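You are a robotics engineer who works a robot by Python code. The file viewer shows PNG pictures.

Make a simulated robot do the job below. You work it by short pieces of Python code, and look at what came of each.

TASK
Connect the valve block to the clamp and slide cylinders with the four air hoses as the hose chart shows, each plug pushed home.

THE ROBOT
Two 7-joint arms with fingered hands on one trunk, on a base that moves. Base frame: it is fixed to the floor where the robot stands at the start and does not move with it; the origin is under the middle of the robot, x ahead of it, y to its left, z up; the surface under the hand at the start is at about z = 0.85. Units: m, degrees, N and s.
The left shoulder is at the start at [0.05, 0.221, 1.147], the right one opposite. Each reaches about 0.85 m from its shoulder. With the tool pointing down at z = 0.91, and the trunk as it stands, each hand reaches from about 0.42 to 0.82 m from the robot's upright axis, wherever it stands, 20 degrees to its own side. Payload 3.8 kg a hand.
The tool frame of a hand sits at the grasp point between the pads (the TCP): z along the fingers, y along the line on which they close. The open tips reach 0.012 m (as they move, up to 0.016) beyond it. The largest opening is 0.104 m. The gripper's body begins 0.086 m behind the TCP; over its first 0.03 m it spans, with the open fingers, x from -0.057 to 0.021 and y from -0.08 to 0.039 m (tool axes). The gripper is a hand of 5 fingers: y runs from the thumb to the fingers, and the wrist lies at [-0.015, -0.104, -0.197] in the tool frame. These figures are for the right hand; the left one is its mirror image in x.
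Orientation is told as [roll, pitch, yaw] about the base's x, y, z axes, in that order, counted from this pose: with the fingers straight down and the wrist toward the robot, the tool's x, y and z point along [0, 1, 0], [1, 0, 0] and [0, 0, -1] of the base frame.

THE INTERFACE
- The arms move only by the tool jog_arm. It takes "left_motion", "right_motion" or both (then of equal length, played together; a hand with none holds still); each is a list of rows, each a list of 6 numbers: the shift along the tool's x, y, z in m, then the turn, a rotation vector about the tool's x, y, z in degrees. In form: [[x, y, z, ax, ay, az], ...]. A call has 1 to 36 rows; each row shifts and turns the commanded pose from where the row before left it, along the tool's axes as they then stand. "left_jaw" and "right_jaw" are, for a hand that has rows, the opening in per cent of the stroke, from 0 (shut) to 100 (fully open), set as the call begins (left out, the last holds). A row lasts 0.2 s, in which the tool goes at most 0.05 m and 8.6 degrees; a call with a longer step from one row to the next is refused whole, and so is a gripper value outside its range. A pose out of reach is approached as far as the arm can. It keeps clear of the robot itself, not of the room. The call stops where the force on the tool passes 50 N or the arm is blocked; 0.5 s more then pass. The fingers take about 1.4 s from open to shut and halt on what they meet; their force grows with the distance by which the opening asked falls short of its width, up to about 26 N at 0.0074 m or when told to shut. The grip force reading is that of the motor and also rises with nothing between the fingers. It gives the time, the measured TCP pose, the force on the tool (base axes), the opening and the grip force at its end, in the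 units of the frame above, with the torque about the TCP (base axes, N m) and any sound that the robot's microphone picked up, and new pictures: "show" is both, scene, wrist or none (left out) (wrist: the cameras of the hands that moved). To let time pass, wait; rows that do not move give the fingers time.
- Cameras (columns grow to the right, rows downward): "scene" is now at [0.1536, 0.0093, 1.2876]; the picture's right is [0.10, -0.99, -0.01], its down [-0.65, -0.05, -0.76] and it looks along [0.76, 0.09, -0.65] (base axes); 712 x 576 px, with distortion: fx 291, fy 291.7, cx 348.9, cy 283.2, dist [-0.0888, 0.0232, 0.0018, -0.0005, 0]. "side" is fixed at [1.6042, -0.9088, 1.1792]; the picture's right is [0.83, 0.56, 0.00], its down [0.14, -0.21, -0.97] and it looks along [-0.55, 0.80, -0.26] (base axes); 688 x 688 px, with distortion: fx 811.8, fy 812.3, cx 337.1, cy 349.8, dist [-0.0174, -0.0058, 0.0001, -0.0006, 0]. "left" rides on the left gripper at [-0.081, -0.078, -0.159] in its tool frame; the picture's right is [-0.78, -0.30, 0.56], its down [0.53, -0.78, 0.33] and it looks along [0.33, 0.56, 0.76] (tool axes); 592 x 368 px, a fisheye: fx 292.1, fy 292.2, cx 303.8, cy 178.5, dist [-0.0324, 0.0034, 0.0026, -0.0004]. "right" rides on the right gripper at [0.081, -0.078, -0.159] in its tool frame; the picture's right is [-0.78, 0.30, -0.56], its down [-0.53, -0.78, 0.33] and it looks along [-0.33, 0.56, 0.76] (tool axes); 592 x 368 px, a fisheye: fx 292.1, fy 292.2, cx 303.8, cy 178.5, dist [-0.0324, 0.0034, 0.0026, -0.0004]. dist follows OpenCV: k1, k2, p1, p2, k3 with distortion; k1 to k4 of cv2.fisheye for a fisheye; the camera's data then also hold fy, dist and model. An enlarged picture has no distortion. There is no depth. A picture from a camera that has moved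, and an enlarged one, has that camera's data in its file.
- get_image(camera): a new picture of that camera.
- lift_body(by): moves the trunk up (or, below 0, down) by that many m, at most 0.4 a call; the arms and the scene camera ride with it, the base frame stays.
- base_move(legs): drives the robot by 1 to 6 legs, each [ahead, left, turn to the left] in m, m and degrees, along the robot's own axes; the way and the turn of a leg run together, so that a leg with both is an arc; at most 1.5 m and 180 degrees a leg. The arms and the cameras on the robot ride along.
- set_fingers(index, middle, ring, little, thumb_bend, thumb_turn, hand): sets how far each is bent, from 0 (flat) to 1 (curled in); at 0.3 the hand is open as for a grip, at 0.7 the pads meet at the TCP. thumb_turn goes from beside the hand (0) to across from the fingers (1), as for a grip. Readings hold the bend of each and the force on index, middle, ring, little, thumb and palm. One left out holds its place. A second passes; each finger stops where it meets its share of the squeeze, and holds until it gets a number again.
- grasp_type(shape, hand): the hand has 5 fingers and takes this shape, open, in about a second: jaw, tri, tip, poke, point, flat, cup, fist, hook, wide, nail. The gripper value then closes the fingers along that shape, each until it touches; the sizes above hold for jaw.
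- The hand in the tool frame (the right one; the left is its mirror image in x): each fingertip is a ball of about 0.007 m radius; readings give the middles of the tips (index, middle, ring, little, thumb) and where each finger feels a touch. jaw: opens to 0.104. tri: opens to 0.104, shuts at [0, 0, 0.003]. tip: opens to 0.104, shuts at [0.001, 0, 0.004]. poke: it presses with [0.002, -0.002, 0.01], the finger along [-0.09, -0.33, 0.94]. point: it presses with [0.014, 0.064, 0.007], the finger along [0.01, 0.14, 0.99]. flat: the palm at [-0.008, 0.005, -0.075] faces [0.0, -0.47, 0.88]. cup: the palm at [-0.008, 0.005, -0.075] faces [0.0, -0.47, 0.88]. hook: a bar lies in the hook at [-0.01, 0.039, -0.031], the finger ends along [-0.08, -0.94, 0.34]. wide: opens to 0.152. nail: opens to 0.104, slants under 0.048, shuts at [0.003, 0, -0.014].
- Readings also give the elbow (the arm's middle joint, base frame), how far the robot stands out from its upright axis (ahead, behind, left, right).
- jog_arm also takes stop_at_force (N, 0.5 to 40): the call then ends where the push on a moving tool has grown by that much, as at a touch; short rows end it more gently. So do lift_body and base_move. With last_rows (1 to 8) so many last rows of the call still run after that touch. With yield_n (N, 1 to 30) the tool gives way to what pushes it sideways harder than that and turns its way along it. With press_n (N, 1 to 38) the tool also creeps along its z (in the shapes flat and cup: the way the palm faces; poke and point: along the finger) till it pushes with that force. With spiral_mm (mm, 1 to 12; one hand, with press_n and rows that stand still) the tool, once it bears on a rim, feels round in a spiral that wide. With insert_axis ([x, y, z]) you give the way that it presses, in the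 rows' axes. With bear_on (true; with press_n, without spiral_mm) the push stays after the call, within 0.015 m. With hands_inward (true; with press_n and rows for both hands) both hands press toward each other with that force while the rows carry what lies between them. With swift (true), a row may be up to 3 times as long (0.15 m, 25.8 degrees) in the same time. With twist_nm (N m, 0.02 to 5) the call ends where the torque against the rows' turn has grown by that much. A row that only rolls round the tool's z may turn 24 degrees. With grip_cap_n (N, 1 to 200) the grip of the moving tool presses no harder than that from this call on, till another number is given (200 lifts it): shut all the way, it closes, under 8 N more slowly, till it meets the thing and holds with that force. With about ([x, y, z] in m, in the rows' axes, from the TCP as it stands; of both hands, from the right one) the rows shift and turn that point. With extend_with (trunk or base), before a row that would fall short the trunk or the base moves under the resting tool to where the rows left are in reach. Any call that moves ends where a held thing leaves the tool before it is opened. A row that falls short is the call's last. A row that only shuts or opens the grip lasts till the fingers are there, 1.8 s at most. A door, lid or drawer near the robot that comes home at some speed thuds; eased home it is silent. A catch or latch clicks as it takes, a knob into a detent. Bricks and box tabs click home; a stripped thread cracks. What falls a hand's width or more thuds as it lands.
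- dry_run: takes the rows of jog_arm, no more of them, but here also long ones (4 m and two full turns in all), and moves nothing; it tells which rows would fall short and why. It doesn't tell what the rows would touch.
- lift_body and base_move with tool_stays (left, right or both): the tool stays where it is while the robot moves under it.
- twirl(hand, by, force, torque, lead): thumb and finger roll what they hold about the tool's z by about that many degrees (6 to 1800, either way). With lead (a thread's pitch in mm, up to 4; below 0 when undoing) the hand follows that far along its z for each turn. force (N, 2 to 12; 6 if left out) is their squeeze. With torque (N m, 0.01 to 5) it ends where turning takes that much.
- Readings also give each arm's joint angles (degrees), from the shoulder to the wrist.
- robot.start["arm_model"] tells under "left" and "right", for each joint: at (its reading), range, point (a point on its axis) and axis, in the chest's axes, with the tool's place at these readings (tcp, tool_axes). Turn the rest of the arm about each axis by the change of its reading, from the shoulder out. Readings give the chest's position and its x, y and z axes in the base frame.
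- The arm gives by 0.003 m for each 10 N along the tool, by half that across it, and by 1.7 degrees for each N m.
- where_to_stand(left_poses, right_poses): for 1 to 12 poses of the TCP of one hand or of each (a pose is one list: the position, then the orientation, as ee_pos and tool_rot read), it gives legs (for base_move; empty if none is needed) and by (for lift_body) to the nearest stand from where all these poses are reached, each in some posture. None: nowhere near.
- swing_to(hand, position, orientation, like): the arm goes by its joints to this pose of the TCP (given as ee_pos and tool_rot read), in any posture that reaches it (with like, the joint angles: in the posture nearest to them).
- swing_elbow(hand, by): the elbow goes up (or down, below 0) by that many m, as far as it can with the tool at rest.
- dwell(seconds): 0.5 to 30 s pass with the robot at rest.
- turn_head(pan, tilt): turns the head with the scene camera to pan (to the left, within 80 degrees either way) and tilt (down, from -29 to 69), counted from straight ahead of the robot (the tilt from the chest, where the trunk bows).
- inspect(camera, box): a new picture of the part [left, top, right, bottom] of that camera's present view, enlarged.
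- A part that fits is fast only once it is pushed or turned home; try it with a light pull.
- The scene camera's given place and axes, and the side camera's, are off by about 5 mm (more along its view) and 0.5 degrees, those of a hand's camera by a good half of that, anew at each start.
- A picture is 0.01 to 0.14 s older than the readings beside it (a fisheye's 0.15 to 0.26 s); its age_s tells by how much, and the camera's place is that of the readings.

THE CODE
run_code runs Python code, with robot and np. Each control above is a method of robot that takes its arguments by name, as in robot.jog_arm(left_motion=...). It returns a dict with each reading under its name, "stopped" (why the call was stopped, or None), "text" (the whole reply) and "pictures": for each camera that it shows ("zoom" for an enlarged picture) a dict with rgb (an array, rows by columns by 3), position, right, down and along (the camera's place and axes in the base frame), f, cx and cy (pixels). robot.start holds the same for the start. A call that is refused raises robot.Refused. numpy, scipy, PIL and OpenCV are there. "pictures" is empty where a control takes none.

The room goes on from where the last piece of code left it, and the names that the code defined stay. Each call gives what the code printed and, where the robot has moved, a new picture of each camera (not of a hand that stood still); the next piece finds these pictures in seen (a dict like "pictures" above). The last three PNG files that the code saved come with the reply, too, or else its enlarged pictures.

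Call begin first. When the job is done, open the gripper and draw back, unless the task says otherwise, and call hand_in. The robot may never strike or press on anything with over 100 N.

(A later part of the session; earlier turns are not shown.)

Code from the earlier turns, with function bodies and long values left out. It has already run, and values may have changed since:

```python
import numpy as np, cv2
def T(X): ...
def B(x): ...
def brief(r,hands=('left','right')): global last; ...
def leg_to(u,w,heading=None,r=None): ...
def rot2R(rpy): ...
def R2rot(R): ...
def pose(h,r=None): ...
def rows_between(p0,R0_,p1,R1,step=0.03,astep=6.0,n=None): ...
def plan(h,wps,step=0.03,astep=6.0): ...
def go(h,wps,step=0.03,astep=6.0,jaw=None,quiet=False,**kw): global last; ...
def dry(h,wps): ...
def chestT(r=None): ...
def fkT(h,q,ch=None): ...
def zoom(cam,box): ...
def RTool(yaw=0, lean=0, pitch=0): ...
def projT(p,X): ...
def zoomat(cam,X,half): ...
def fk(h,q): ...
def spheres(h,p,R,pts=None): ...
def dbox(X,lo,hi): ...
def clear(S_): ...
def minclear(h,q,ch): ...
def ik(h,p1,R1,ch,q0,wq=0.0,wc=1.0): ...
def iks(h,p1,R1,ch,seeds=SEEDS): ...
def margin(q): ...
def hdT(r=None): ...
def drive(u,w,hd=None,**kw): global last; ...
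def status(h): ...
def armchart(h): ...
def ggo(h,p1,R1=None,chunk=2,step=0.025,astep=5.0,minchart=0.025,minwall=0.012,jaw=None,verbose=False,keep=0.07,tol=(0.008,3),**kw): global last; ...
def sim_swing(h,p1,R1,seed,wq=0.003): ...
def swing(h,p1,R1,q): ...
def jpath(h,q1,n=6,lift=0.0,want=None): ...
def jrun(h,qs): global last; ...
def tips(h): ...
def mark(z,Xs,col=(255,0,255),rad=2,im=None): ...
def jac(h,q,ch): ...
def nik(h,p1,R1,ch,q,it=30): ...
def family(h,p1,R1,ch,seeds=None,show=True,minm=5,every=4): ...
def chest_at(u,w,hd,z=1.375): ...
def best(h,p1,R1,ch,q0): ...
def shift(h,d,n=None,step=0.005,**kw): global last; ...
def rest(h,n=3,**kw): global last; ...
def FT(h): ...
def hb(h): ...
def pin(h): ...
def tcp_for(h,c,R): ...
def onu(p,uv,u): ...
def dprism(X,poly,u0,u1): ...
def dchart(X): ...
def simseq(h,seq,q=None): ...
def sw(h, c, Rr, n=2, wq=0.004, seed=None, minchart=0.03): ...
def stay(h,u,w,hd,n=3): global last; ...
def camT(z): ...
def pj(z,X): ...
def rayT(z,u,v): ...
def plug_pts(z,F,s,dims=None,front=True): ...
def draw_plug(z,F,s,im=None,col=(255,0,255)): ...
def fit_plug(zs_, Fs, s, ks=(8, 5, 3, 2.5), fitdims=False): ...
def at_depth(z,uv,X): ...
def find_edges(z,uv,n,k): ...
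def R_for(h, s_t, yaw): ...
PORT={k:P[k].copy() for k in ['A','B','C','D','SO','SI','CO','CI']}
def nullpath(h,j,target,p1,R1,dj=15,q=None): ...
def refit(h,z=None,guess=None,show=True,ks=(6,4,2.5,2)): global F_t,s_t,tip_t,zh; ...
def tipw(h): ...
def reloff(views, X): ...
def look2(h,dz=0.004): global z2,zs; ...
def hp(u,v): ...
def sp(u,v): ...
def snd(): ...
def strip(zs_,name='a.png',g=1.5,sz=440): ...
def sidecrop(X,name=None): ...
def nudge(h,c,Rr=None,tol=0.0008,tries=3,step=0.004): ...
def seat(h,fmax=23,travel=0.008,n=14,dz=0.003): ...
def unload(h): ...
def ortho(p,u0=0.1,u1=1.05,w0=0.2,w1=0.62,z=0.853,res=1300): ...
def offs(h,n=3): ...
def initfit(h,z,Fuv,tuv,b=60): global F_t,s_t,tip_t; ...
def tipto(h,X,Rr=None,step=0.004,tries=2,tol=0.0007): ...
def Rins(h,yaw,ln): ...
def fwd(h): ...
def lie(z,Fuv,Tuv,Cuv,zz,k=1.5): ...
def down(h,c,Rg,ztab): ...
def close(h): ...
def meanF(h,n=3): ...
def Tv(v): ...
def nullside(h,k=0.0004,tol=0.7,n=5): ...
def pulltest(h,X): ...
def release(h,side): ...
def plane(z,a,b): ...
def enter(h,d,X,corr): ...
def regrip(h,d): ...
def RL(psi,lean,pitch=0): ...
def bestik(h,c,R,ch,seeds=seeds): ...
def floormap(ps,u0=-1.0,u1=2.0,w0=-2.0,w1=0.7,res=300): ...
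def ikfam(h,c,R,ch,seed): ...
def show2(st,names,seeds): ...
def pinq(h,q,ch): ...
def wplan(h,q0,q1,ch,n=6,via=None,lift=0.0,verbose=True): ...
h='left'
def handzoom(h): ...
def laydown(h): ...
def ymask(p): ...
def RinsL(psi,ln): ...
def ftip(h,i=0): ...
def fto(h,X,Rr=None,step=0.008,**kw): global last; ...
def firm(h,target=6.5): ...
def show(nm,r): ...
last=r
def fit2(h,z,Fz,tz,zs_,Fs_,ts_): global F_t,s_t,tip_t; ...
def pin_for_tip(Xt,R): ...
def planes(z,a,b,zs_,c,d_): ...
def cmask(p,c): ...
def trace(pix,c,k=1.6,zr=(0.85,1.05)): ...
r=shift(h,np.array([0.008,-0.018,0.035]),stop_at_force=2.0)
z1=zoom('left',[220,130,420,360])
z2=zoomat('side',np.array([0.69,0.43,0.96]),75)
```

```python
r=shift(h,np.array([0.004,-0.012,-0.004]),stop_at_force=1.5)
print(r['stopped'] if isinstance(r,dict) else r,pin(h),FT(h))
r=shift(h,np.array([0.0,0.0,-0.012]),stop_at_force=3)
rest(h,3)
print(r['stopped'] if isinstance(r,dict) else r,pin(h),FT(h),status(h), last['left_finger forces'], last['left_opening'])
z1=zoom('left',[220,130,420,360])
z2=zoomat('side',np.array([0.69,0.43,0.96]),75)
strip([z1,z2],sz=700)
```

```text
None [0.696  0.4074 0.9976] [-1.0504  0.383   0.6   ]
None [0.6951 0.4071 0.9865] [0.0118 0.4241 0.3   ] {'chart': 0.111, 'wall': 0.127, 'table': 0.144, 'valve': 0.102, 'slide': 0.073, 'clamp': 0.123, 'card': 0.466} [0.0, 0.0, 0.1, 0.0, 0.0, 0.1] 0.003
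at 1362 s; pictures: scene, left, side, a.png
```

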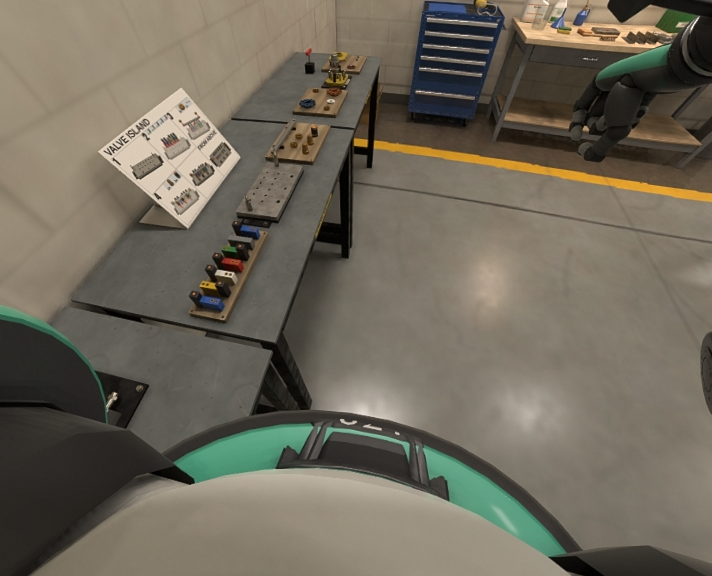

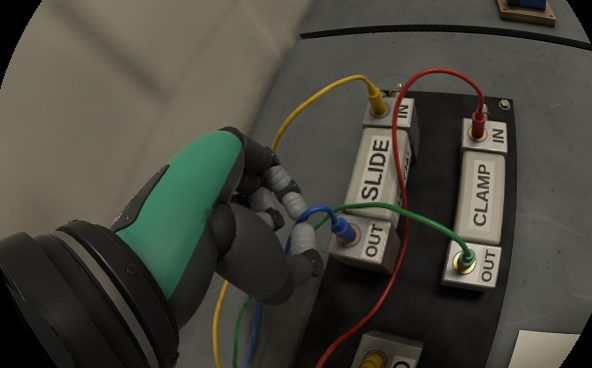

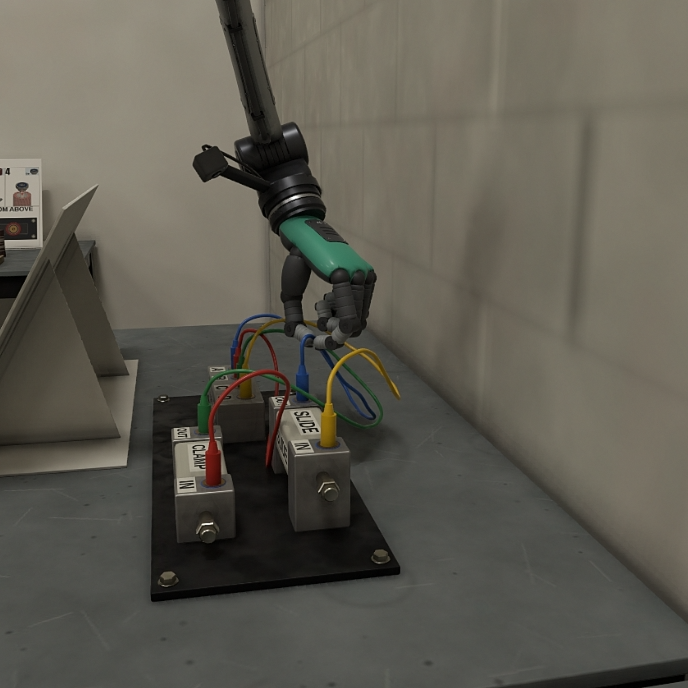

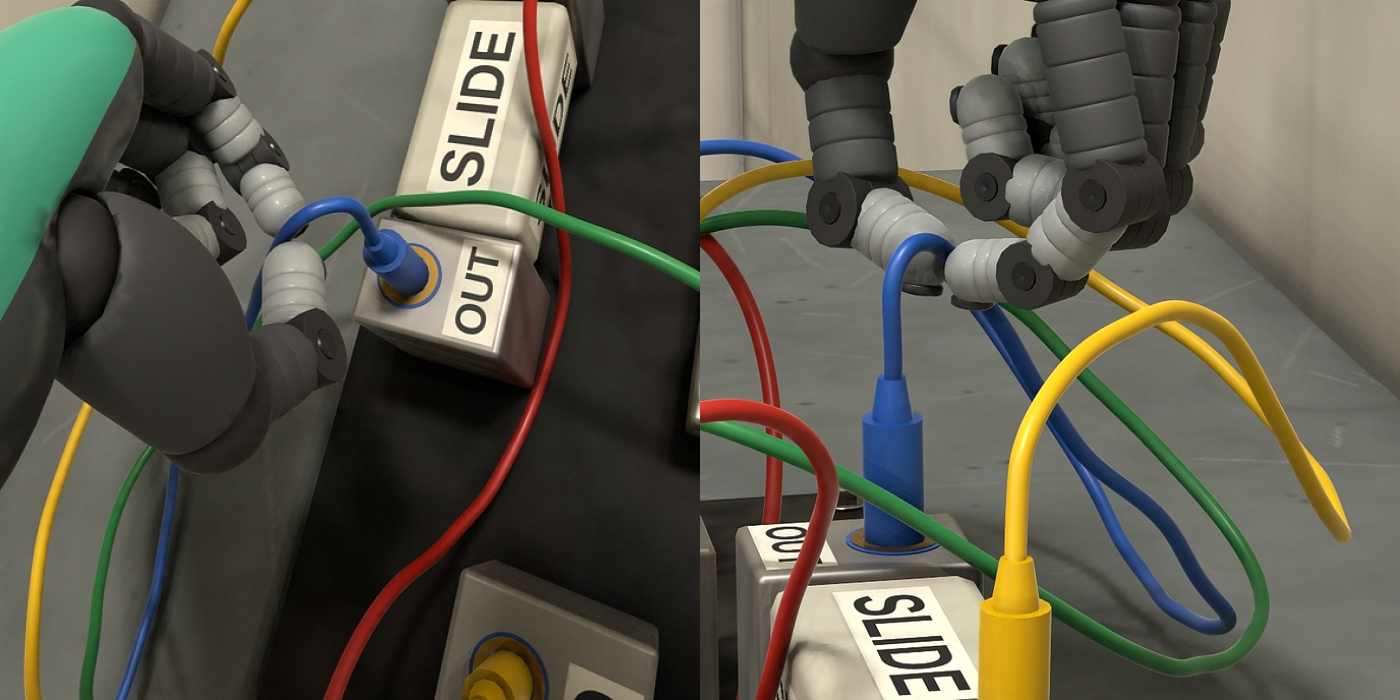

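```python
rest(h,4,left_jaw=8)
rest(h,4,left_jaw=15)
rest(h,5,left_jaw=25)
print(pin(h),FT(h),status(h), last['left_finger forces'], last['left_opening'])
z1=zoom('left',[220,130,420,360])
z2=zoomat('side',np.array([0.69,0.43,0.96]),75)
strip([z1,z2],sz=700)
```

```text
[0.6951 0.407  0.9865] [0.1453 0.1374 0.8   ] {'chart': 0.11, 'wall': 0.127, 'table': 0.144, 'valve': 0.102, 'slide': 0.073, 'clamp': 0.122, 'card': 0.466} [0.0, 0.1, 0.0, 0.0, 0.0, 0.0] 0.0263
at 1366 s; pictures: scene, left, side, a.png
```

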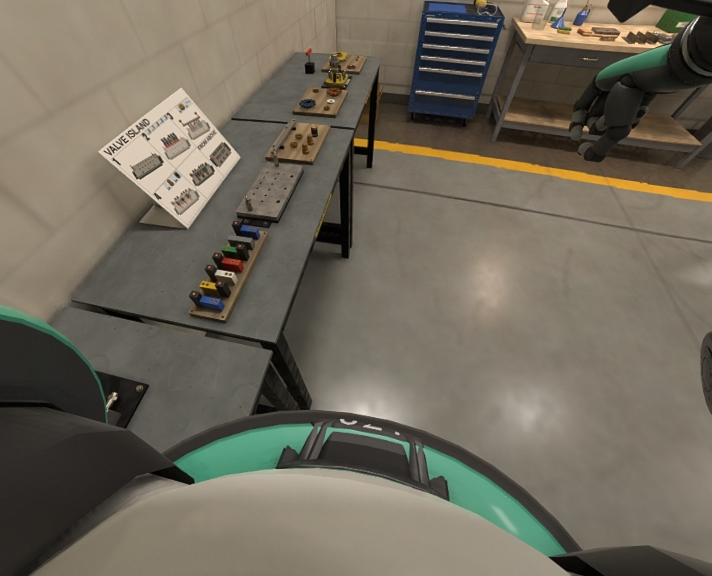

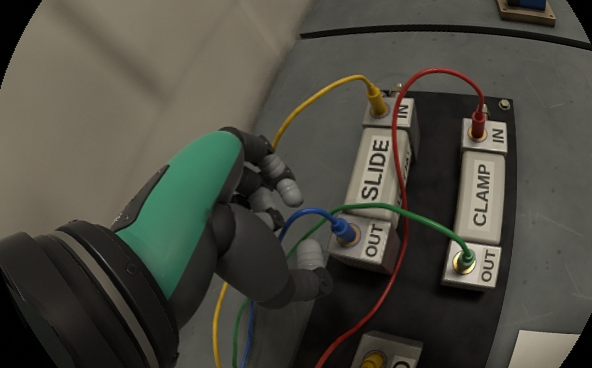

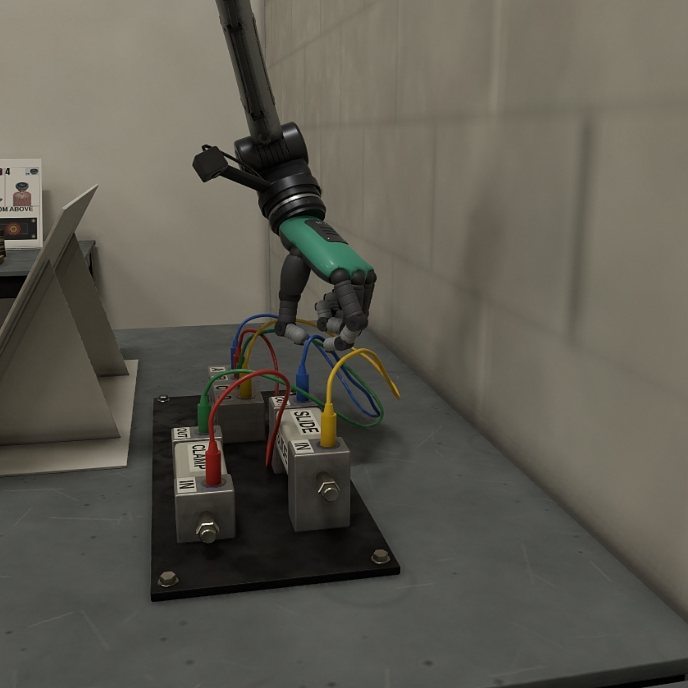

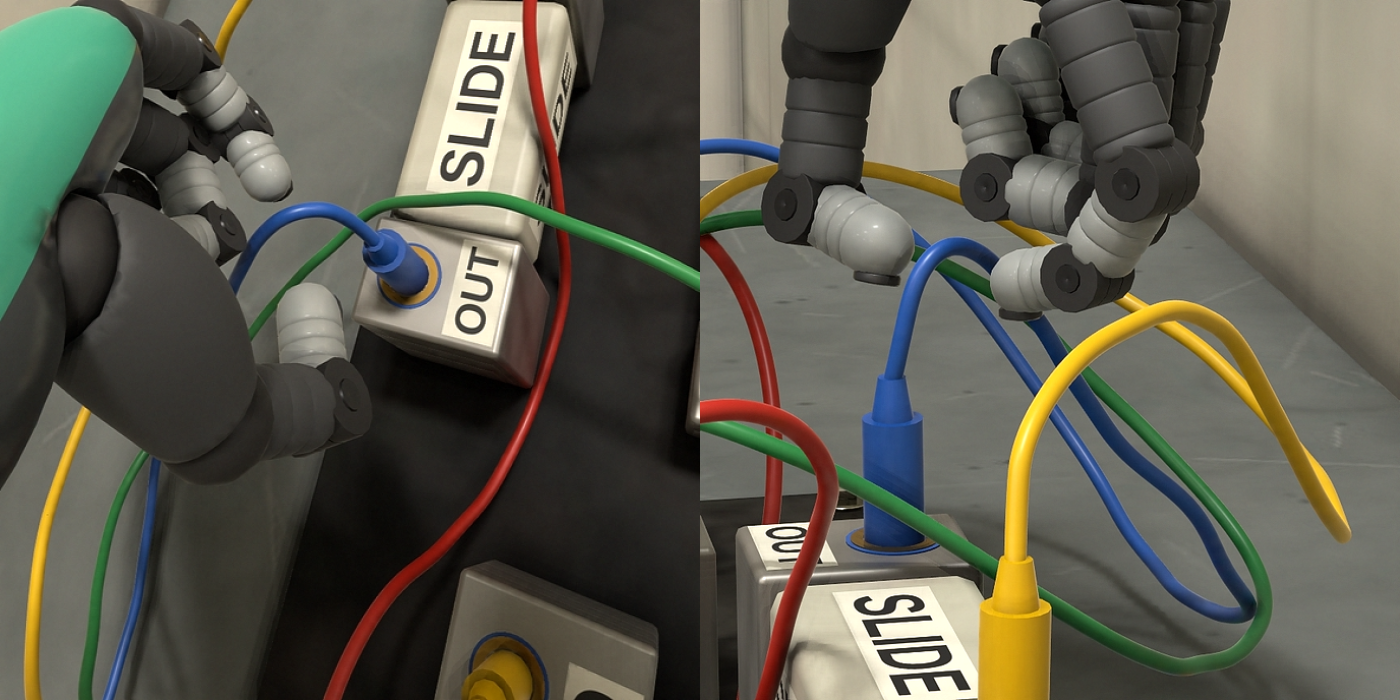

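```python
r=shift(h,np.array([0.0,0.0,0.03]),stop_at_force=2)
print(r['stopped'],pin(h),FT(h))
r=shift(h,np.array([0.0,0.0,0.035]),stop_at_force=2)
rest(h,3)
print(r['stopped'],pin(h),FT(h),status(h), last['left_joint angles'])
zz=[zoomat('side',PORT[k]+np.array([0,0,0.015]),28) for k in ('CO','CI','SO','SI')]
strip(zz,name='a.png')
z=zoom('side',[205,330,275,410])
z2=zoom('side',[180,290,420,530])
strip([z,z2],name='b.png',sz=750)
```

```text
None [0.6977 0.4075 1.0162] [ 0.8403 -0.3064 -0.4   ]
None [0.695  0.4067 1.0507] [0.5007 0.1982 0.7   ] {'chart': 0.141, 'wall': 0.128, 'table': 0.208, 'valve': 0.163, 'slide': 0.136, 'clamp': 0.178, 'card': 0.467} [-6.0, 113.9, -117.0, 93.2, 87.4, 66.8, 49.9]
at 1370 s; pictures: scene, left, side, a.png, b.png
```

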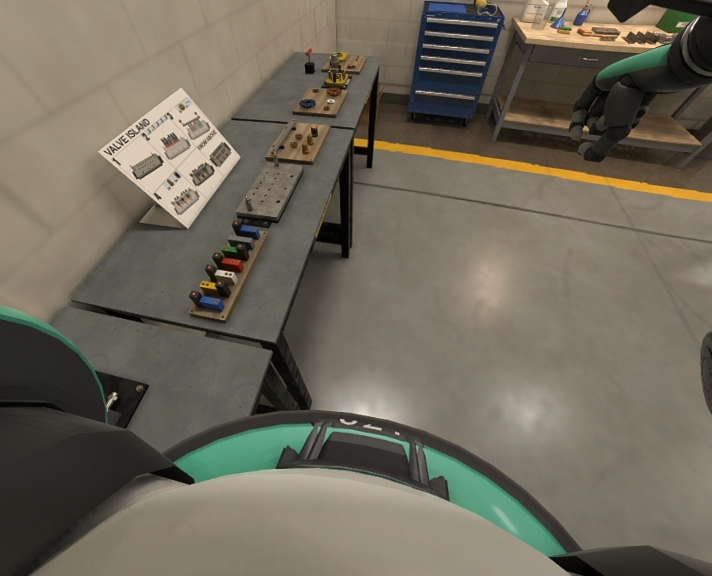

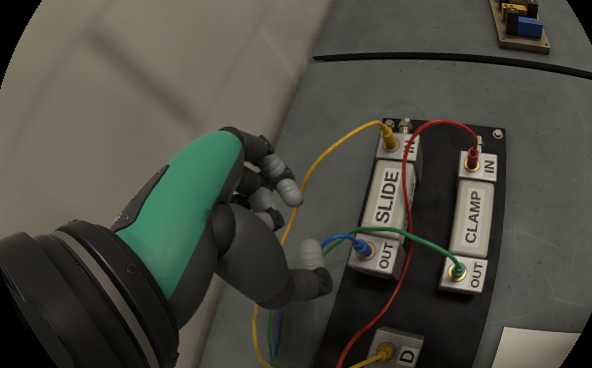

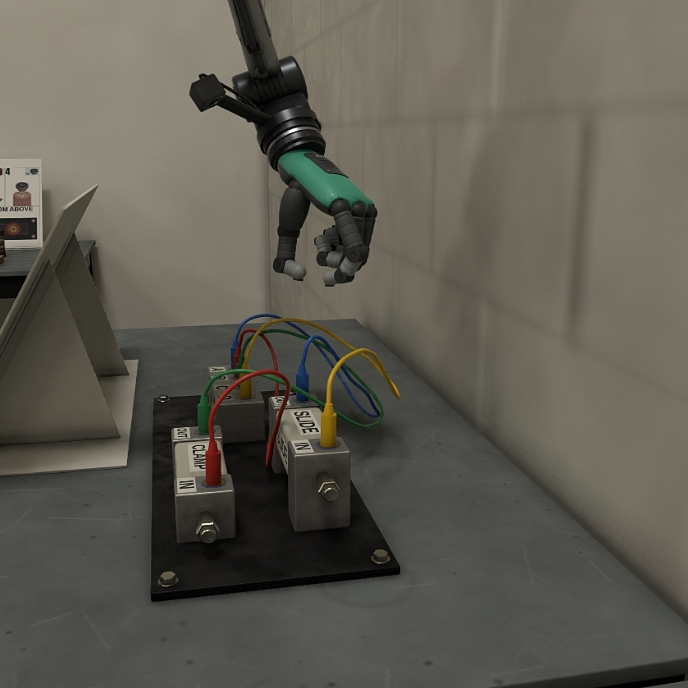

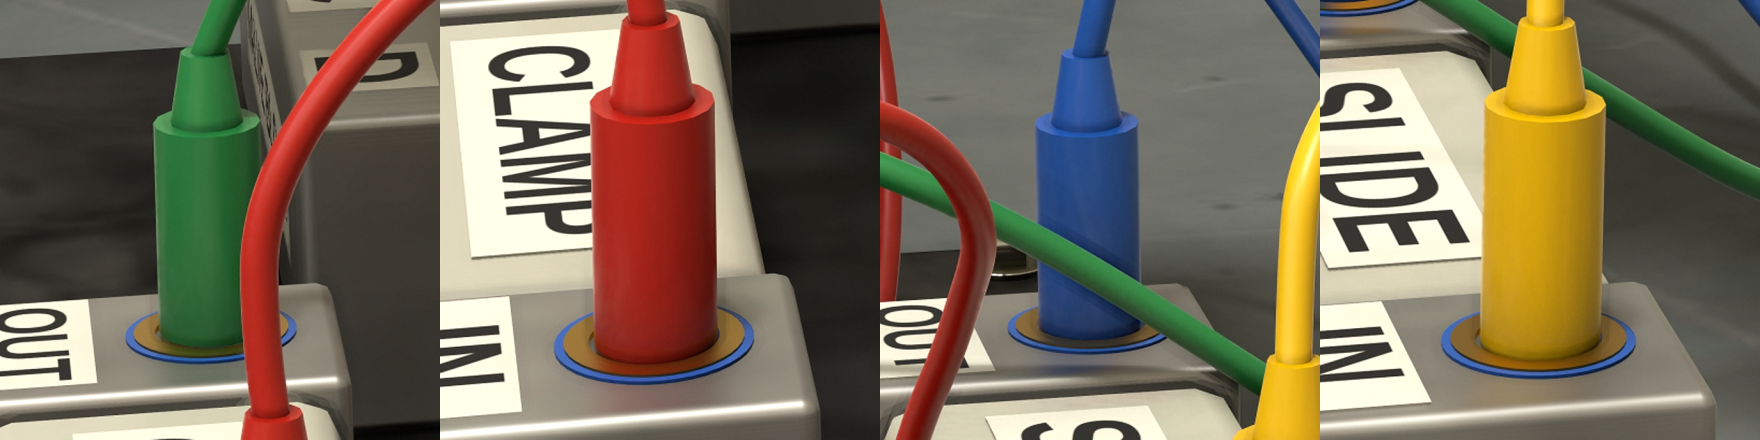

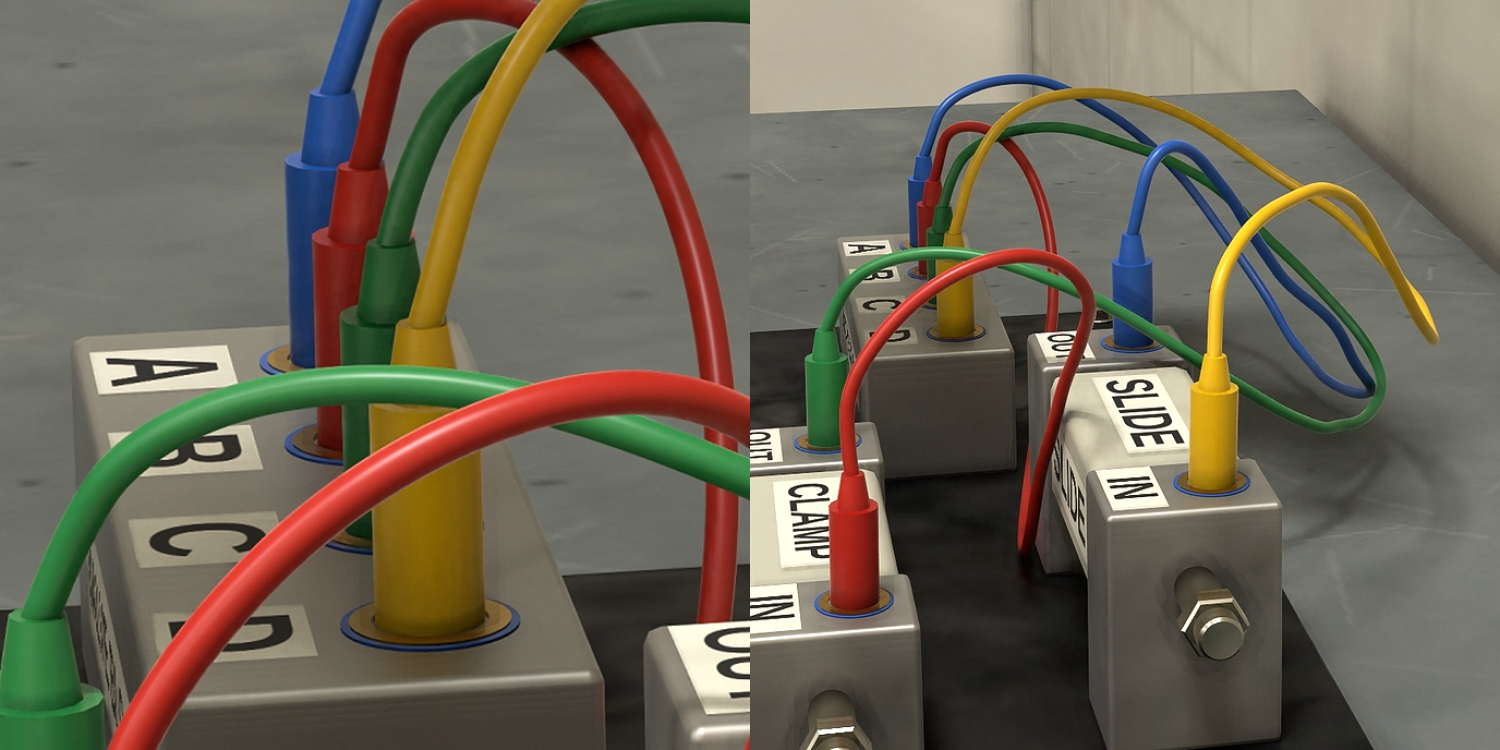

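```python
zz=[zoomat('side',PORT[k]+np.array([0,0,0.003]),14) for k in ('CO','CI','SO','SI')]
strip(zz,name='a.png')
zz=[zoomat('side',PORT[k]+np.array([0,0,0.003]),12) for k in ('A','B','C','D')]
strip(zz,name='b.png')
zz=[zoomat('left',PORT[k]+np.array([0,0,0.008]),20) for k in ('CO','CI','SO','SI')]
strip(zz,name='c.png')
```

```text
at 1370 s; pictures: a.png, b.png, c.png
```

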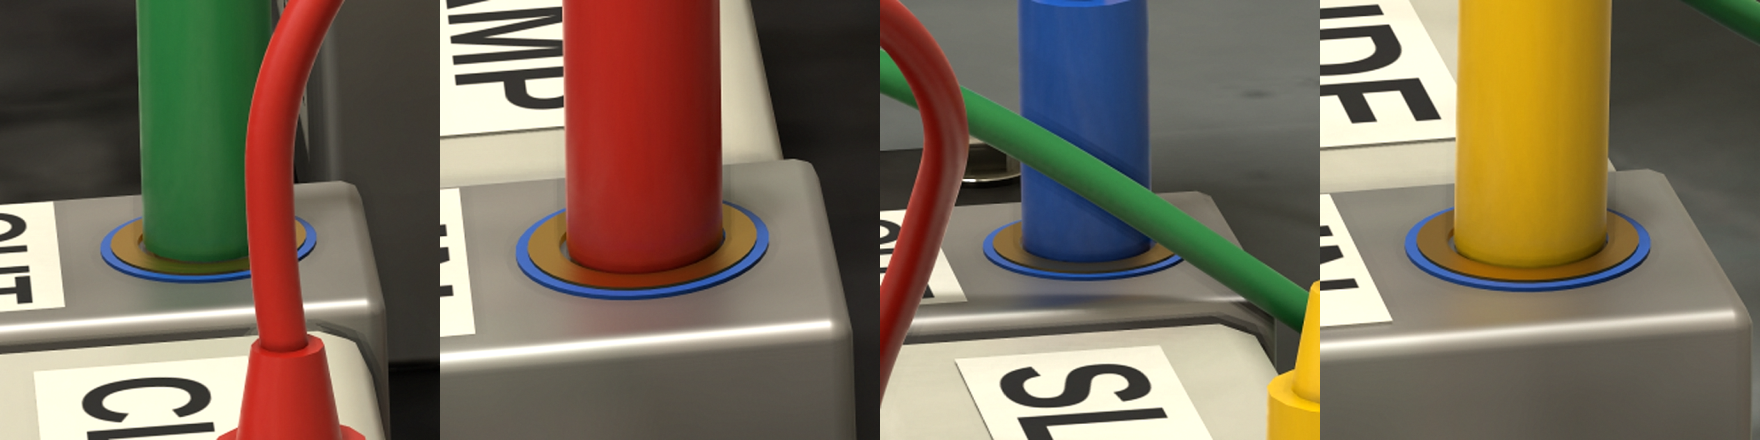

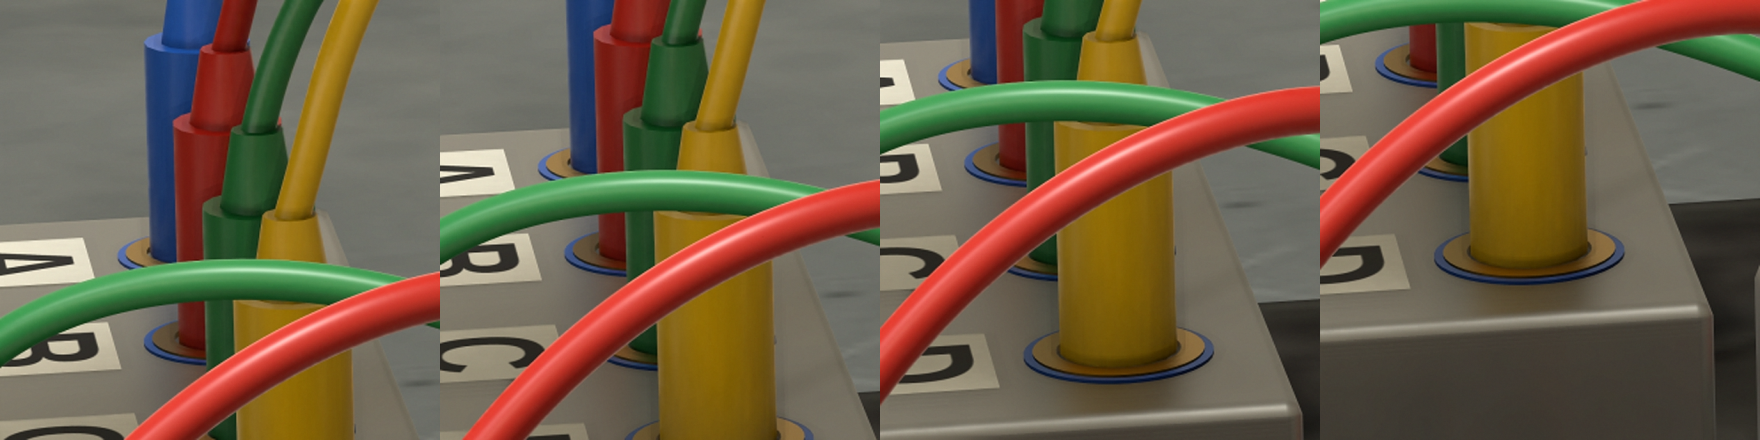

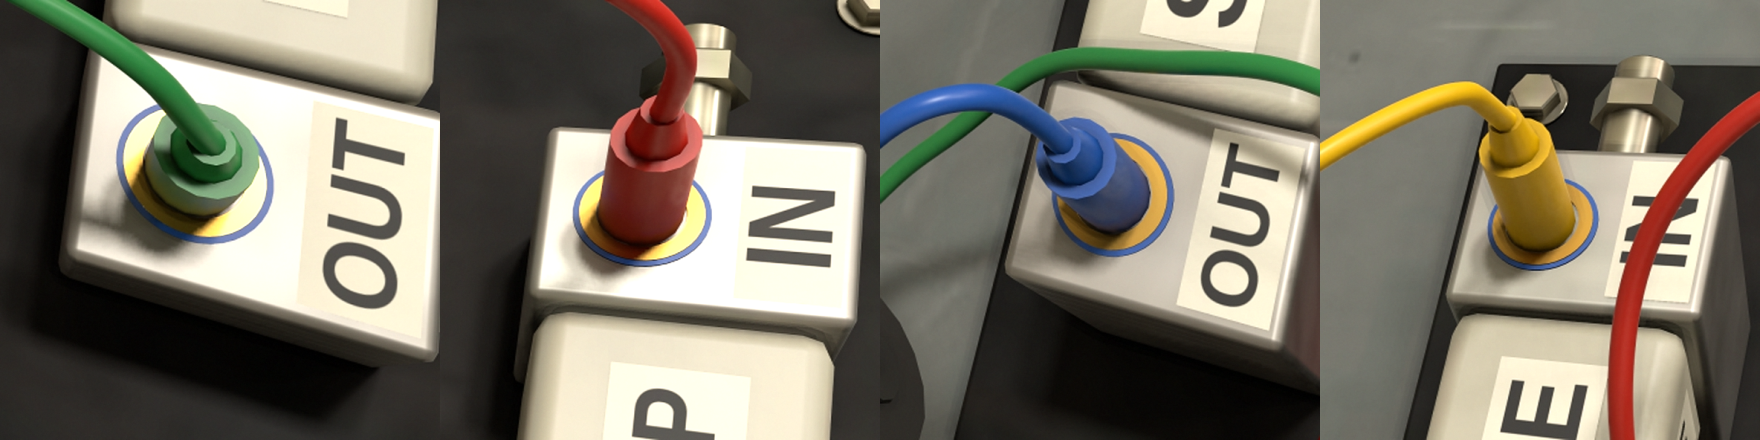

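```python
r=shift(h,np.array([0.03,0.0,0.05]),step=0.01)
print(r['stopped'],pin(h),FT(h),status(h), last['left_joint angles'])
for i in range(3):
    r=shift(h,np.array([0.065,-0.03,0.007]),step=0.01)
    s=status(h)
    print(r['stopped'],pin(h),FT(h),s, last['left_joint angles'])
    if r['stopped'] or s['chart']<0.1: break
print(last['right_ee_pos'], last['left_ee_pos'], last['stops so far'])
```

```text
None [0.7255 0.4078 1.1021] [ 0.4968  0.0569 -1.2   ] {'chart': 0.182, 'wall': 0.127, 'table': 0.26, 'valve': 0.22, 'slide': 0.186, 'clamp': 0.225, 'card': 0.436} [-9.6, 125.8, -111.7, 100.4, 82.4, 64.7, 55.0]
None [0.7896 0.3763 1.108 ] [ 1.2802  0.2472 -0.5   ] {'chart': 0.185, 'wall': 0.158, 'table': 0.266, 'valve': 0.249, 'slide': 0.192, 'clamp': 0.222, 'card': 0.372} [-11.3, 135.1, -101.2, 112.6, 84.5, 55.2, 52.8]
None [0.8546 0.3474 1.1163] [-0.2338 -0.7716 -0.7   ] {'chart': 0.194, 'wall': 0.187, 'table': 0.274, 'valve': 0.293, 'slide': 0.2, 'clamp': 0.227, 'card': 0.308} [-12.5, 142.7, -90.6, 121.7, 89.8, 46.5, 51.6]
None [0.92   0.3155 1.1243] [-0.1374  0.1453 -0.1   ] {'chart': 0.216, 'wall': 0.219, 'table': 0.282, 'valve': 0.344, 'slide': 0.211, 'clamp': 0.234, 'card': 0.244} [4.0, 146.8, -82.5, 128.5, 92.4, 24.6, 47.6]
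[0.9418, -1.3056, 1.3022] [1.2477, -0.5009, 1.1095] 1
at 1378 s; pictures: scene, left, side
```

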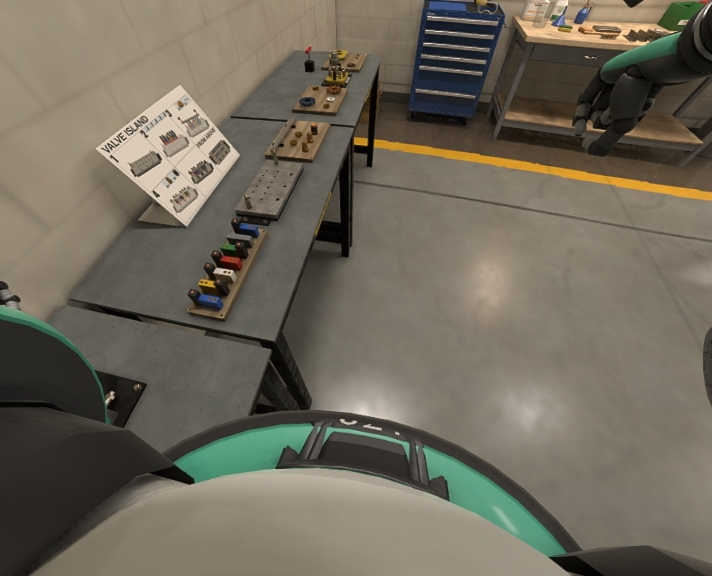

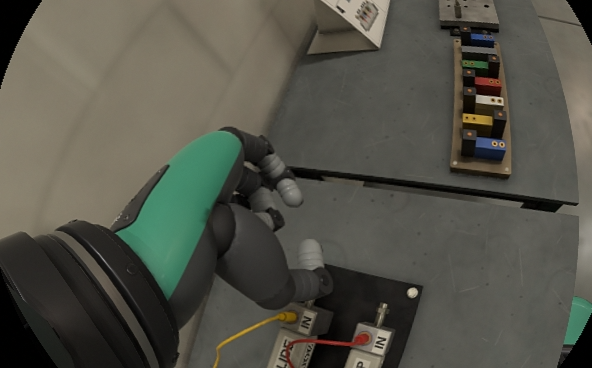

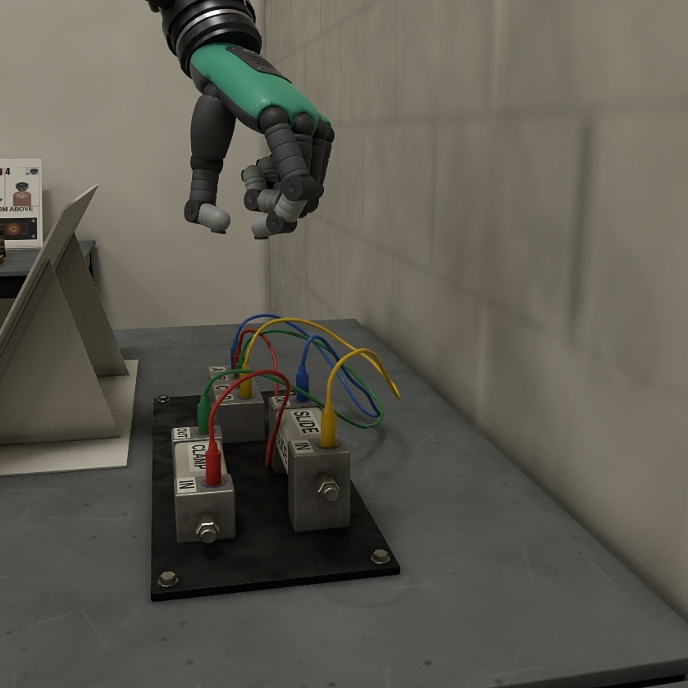

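```python
Z=[[0,0,0,0,0,0]]*8
r=robot.jog_arm(left_motion=Z,right_motion=Z,left_jaw=100,right_jaw=100)
print(r['stopped'],r['left_opening'],r['right_opening'],r['left_ft_force'],r['right_ft_force'])
r=robot.dwell(seconds=8)
print(r['stopped'], r['left_ft_force'], r['right_ft_force'])
zz=[zoomat('side',PORT[k]+np.array([0,0,0.015]),28) for k in ('CO','CI','SO','SI')]
strip(zz,name='a.png')
z=zoom('side',[205,330,275,410])
z2=zoom('side',[150,290,420,560])
strip([z,z2],name='b.png',sz=750)
```

```text
None 0.1041 0.0999 [0.4, -0.9, 0.1] [-0.2, -0.2, 0.0]
None [-0.8, 0.1, -0.3] [0.1, -0.1, -0.3]
at 1389 s; pictures: scene, right, left, side, a.png, b.png
```

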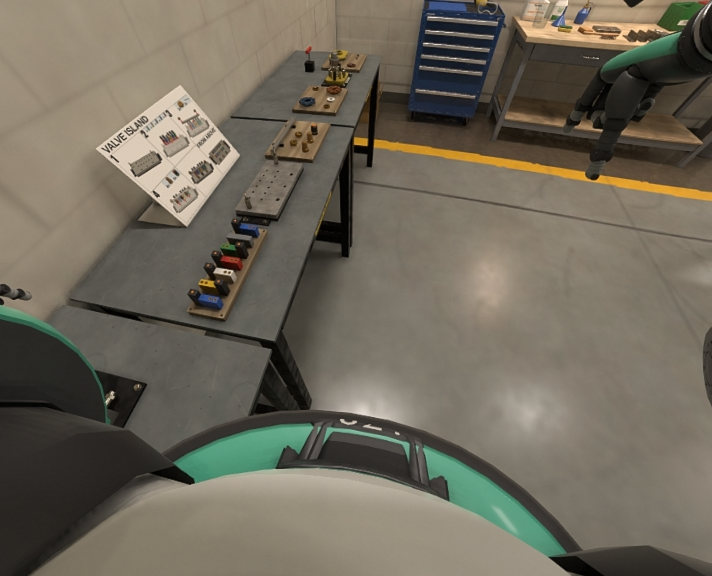

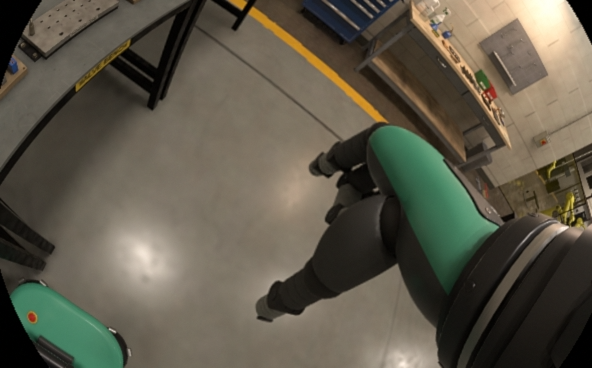

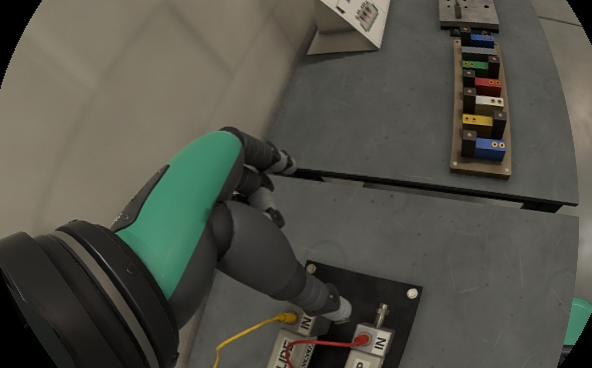

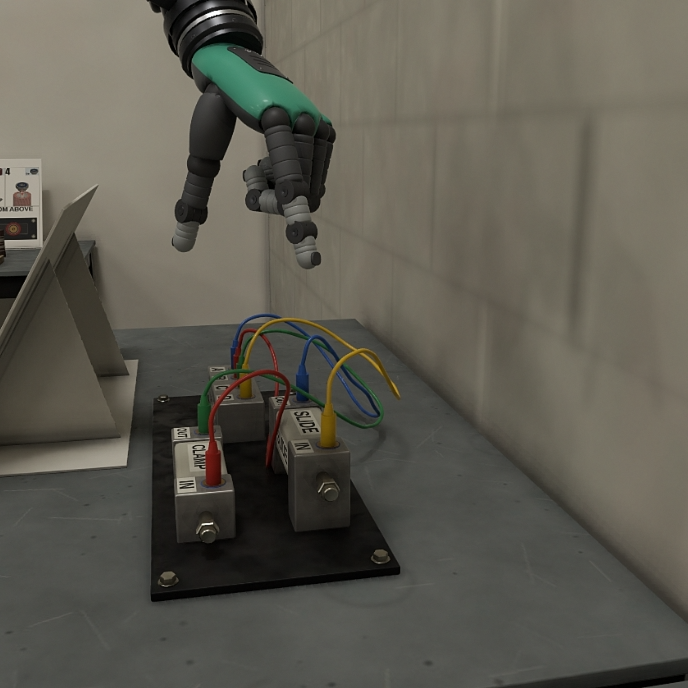

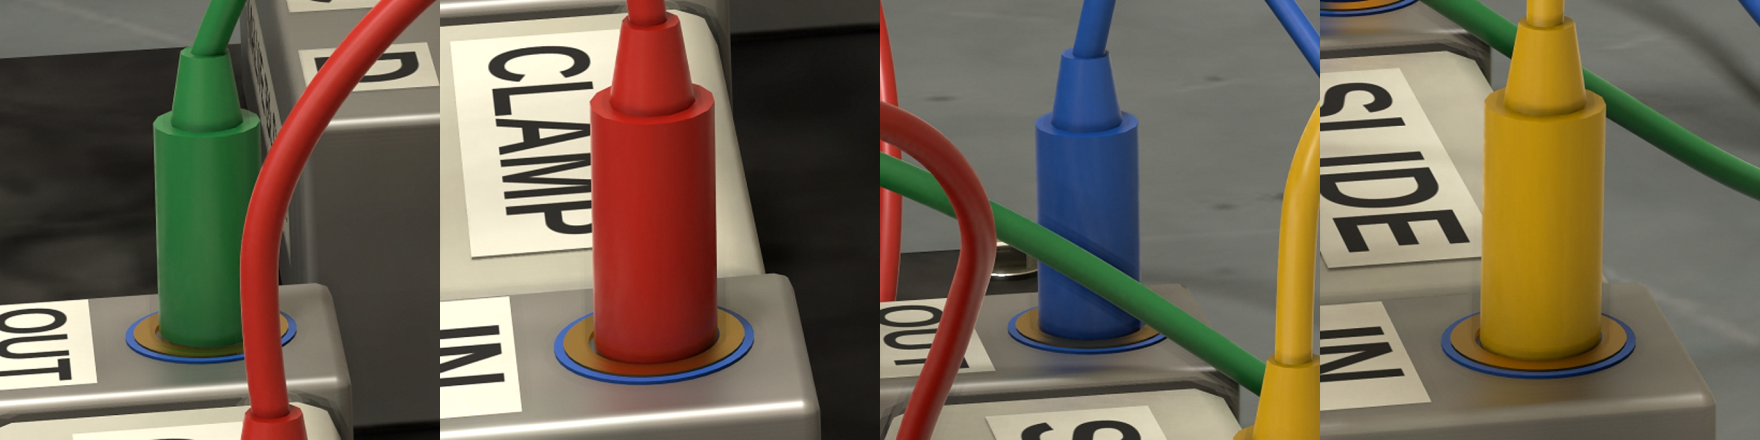

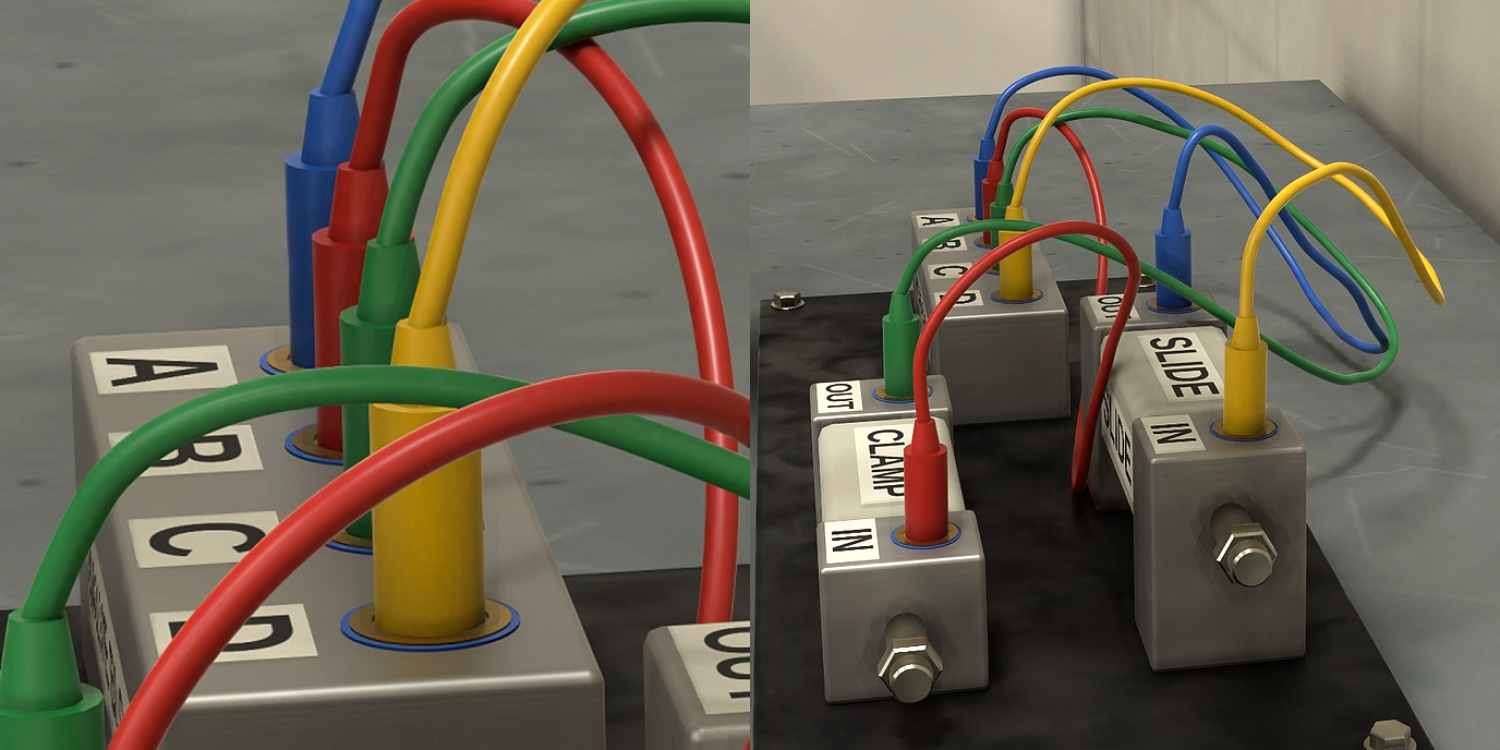

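Request:
hand_in()

```text
Handed in.
```

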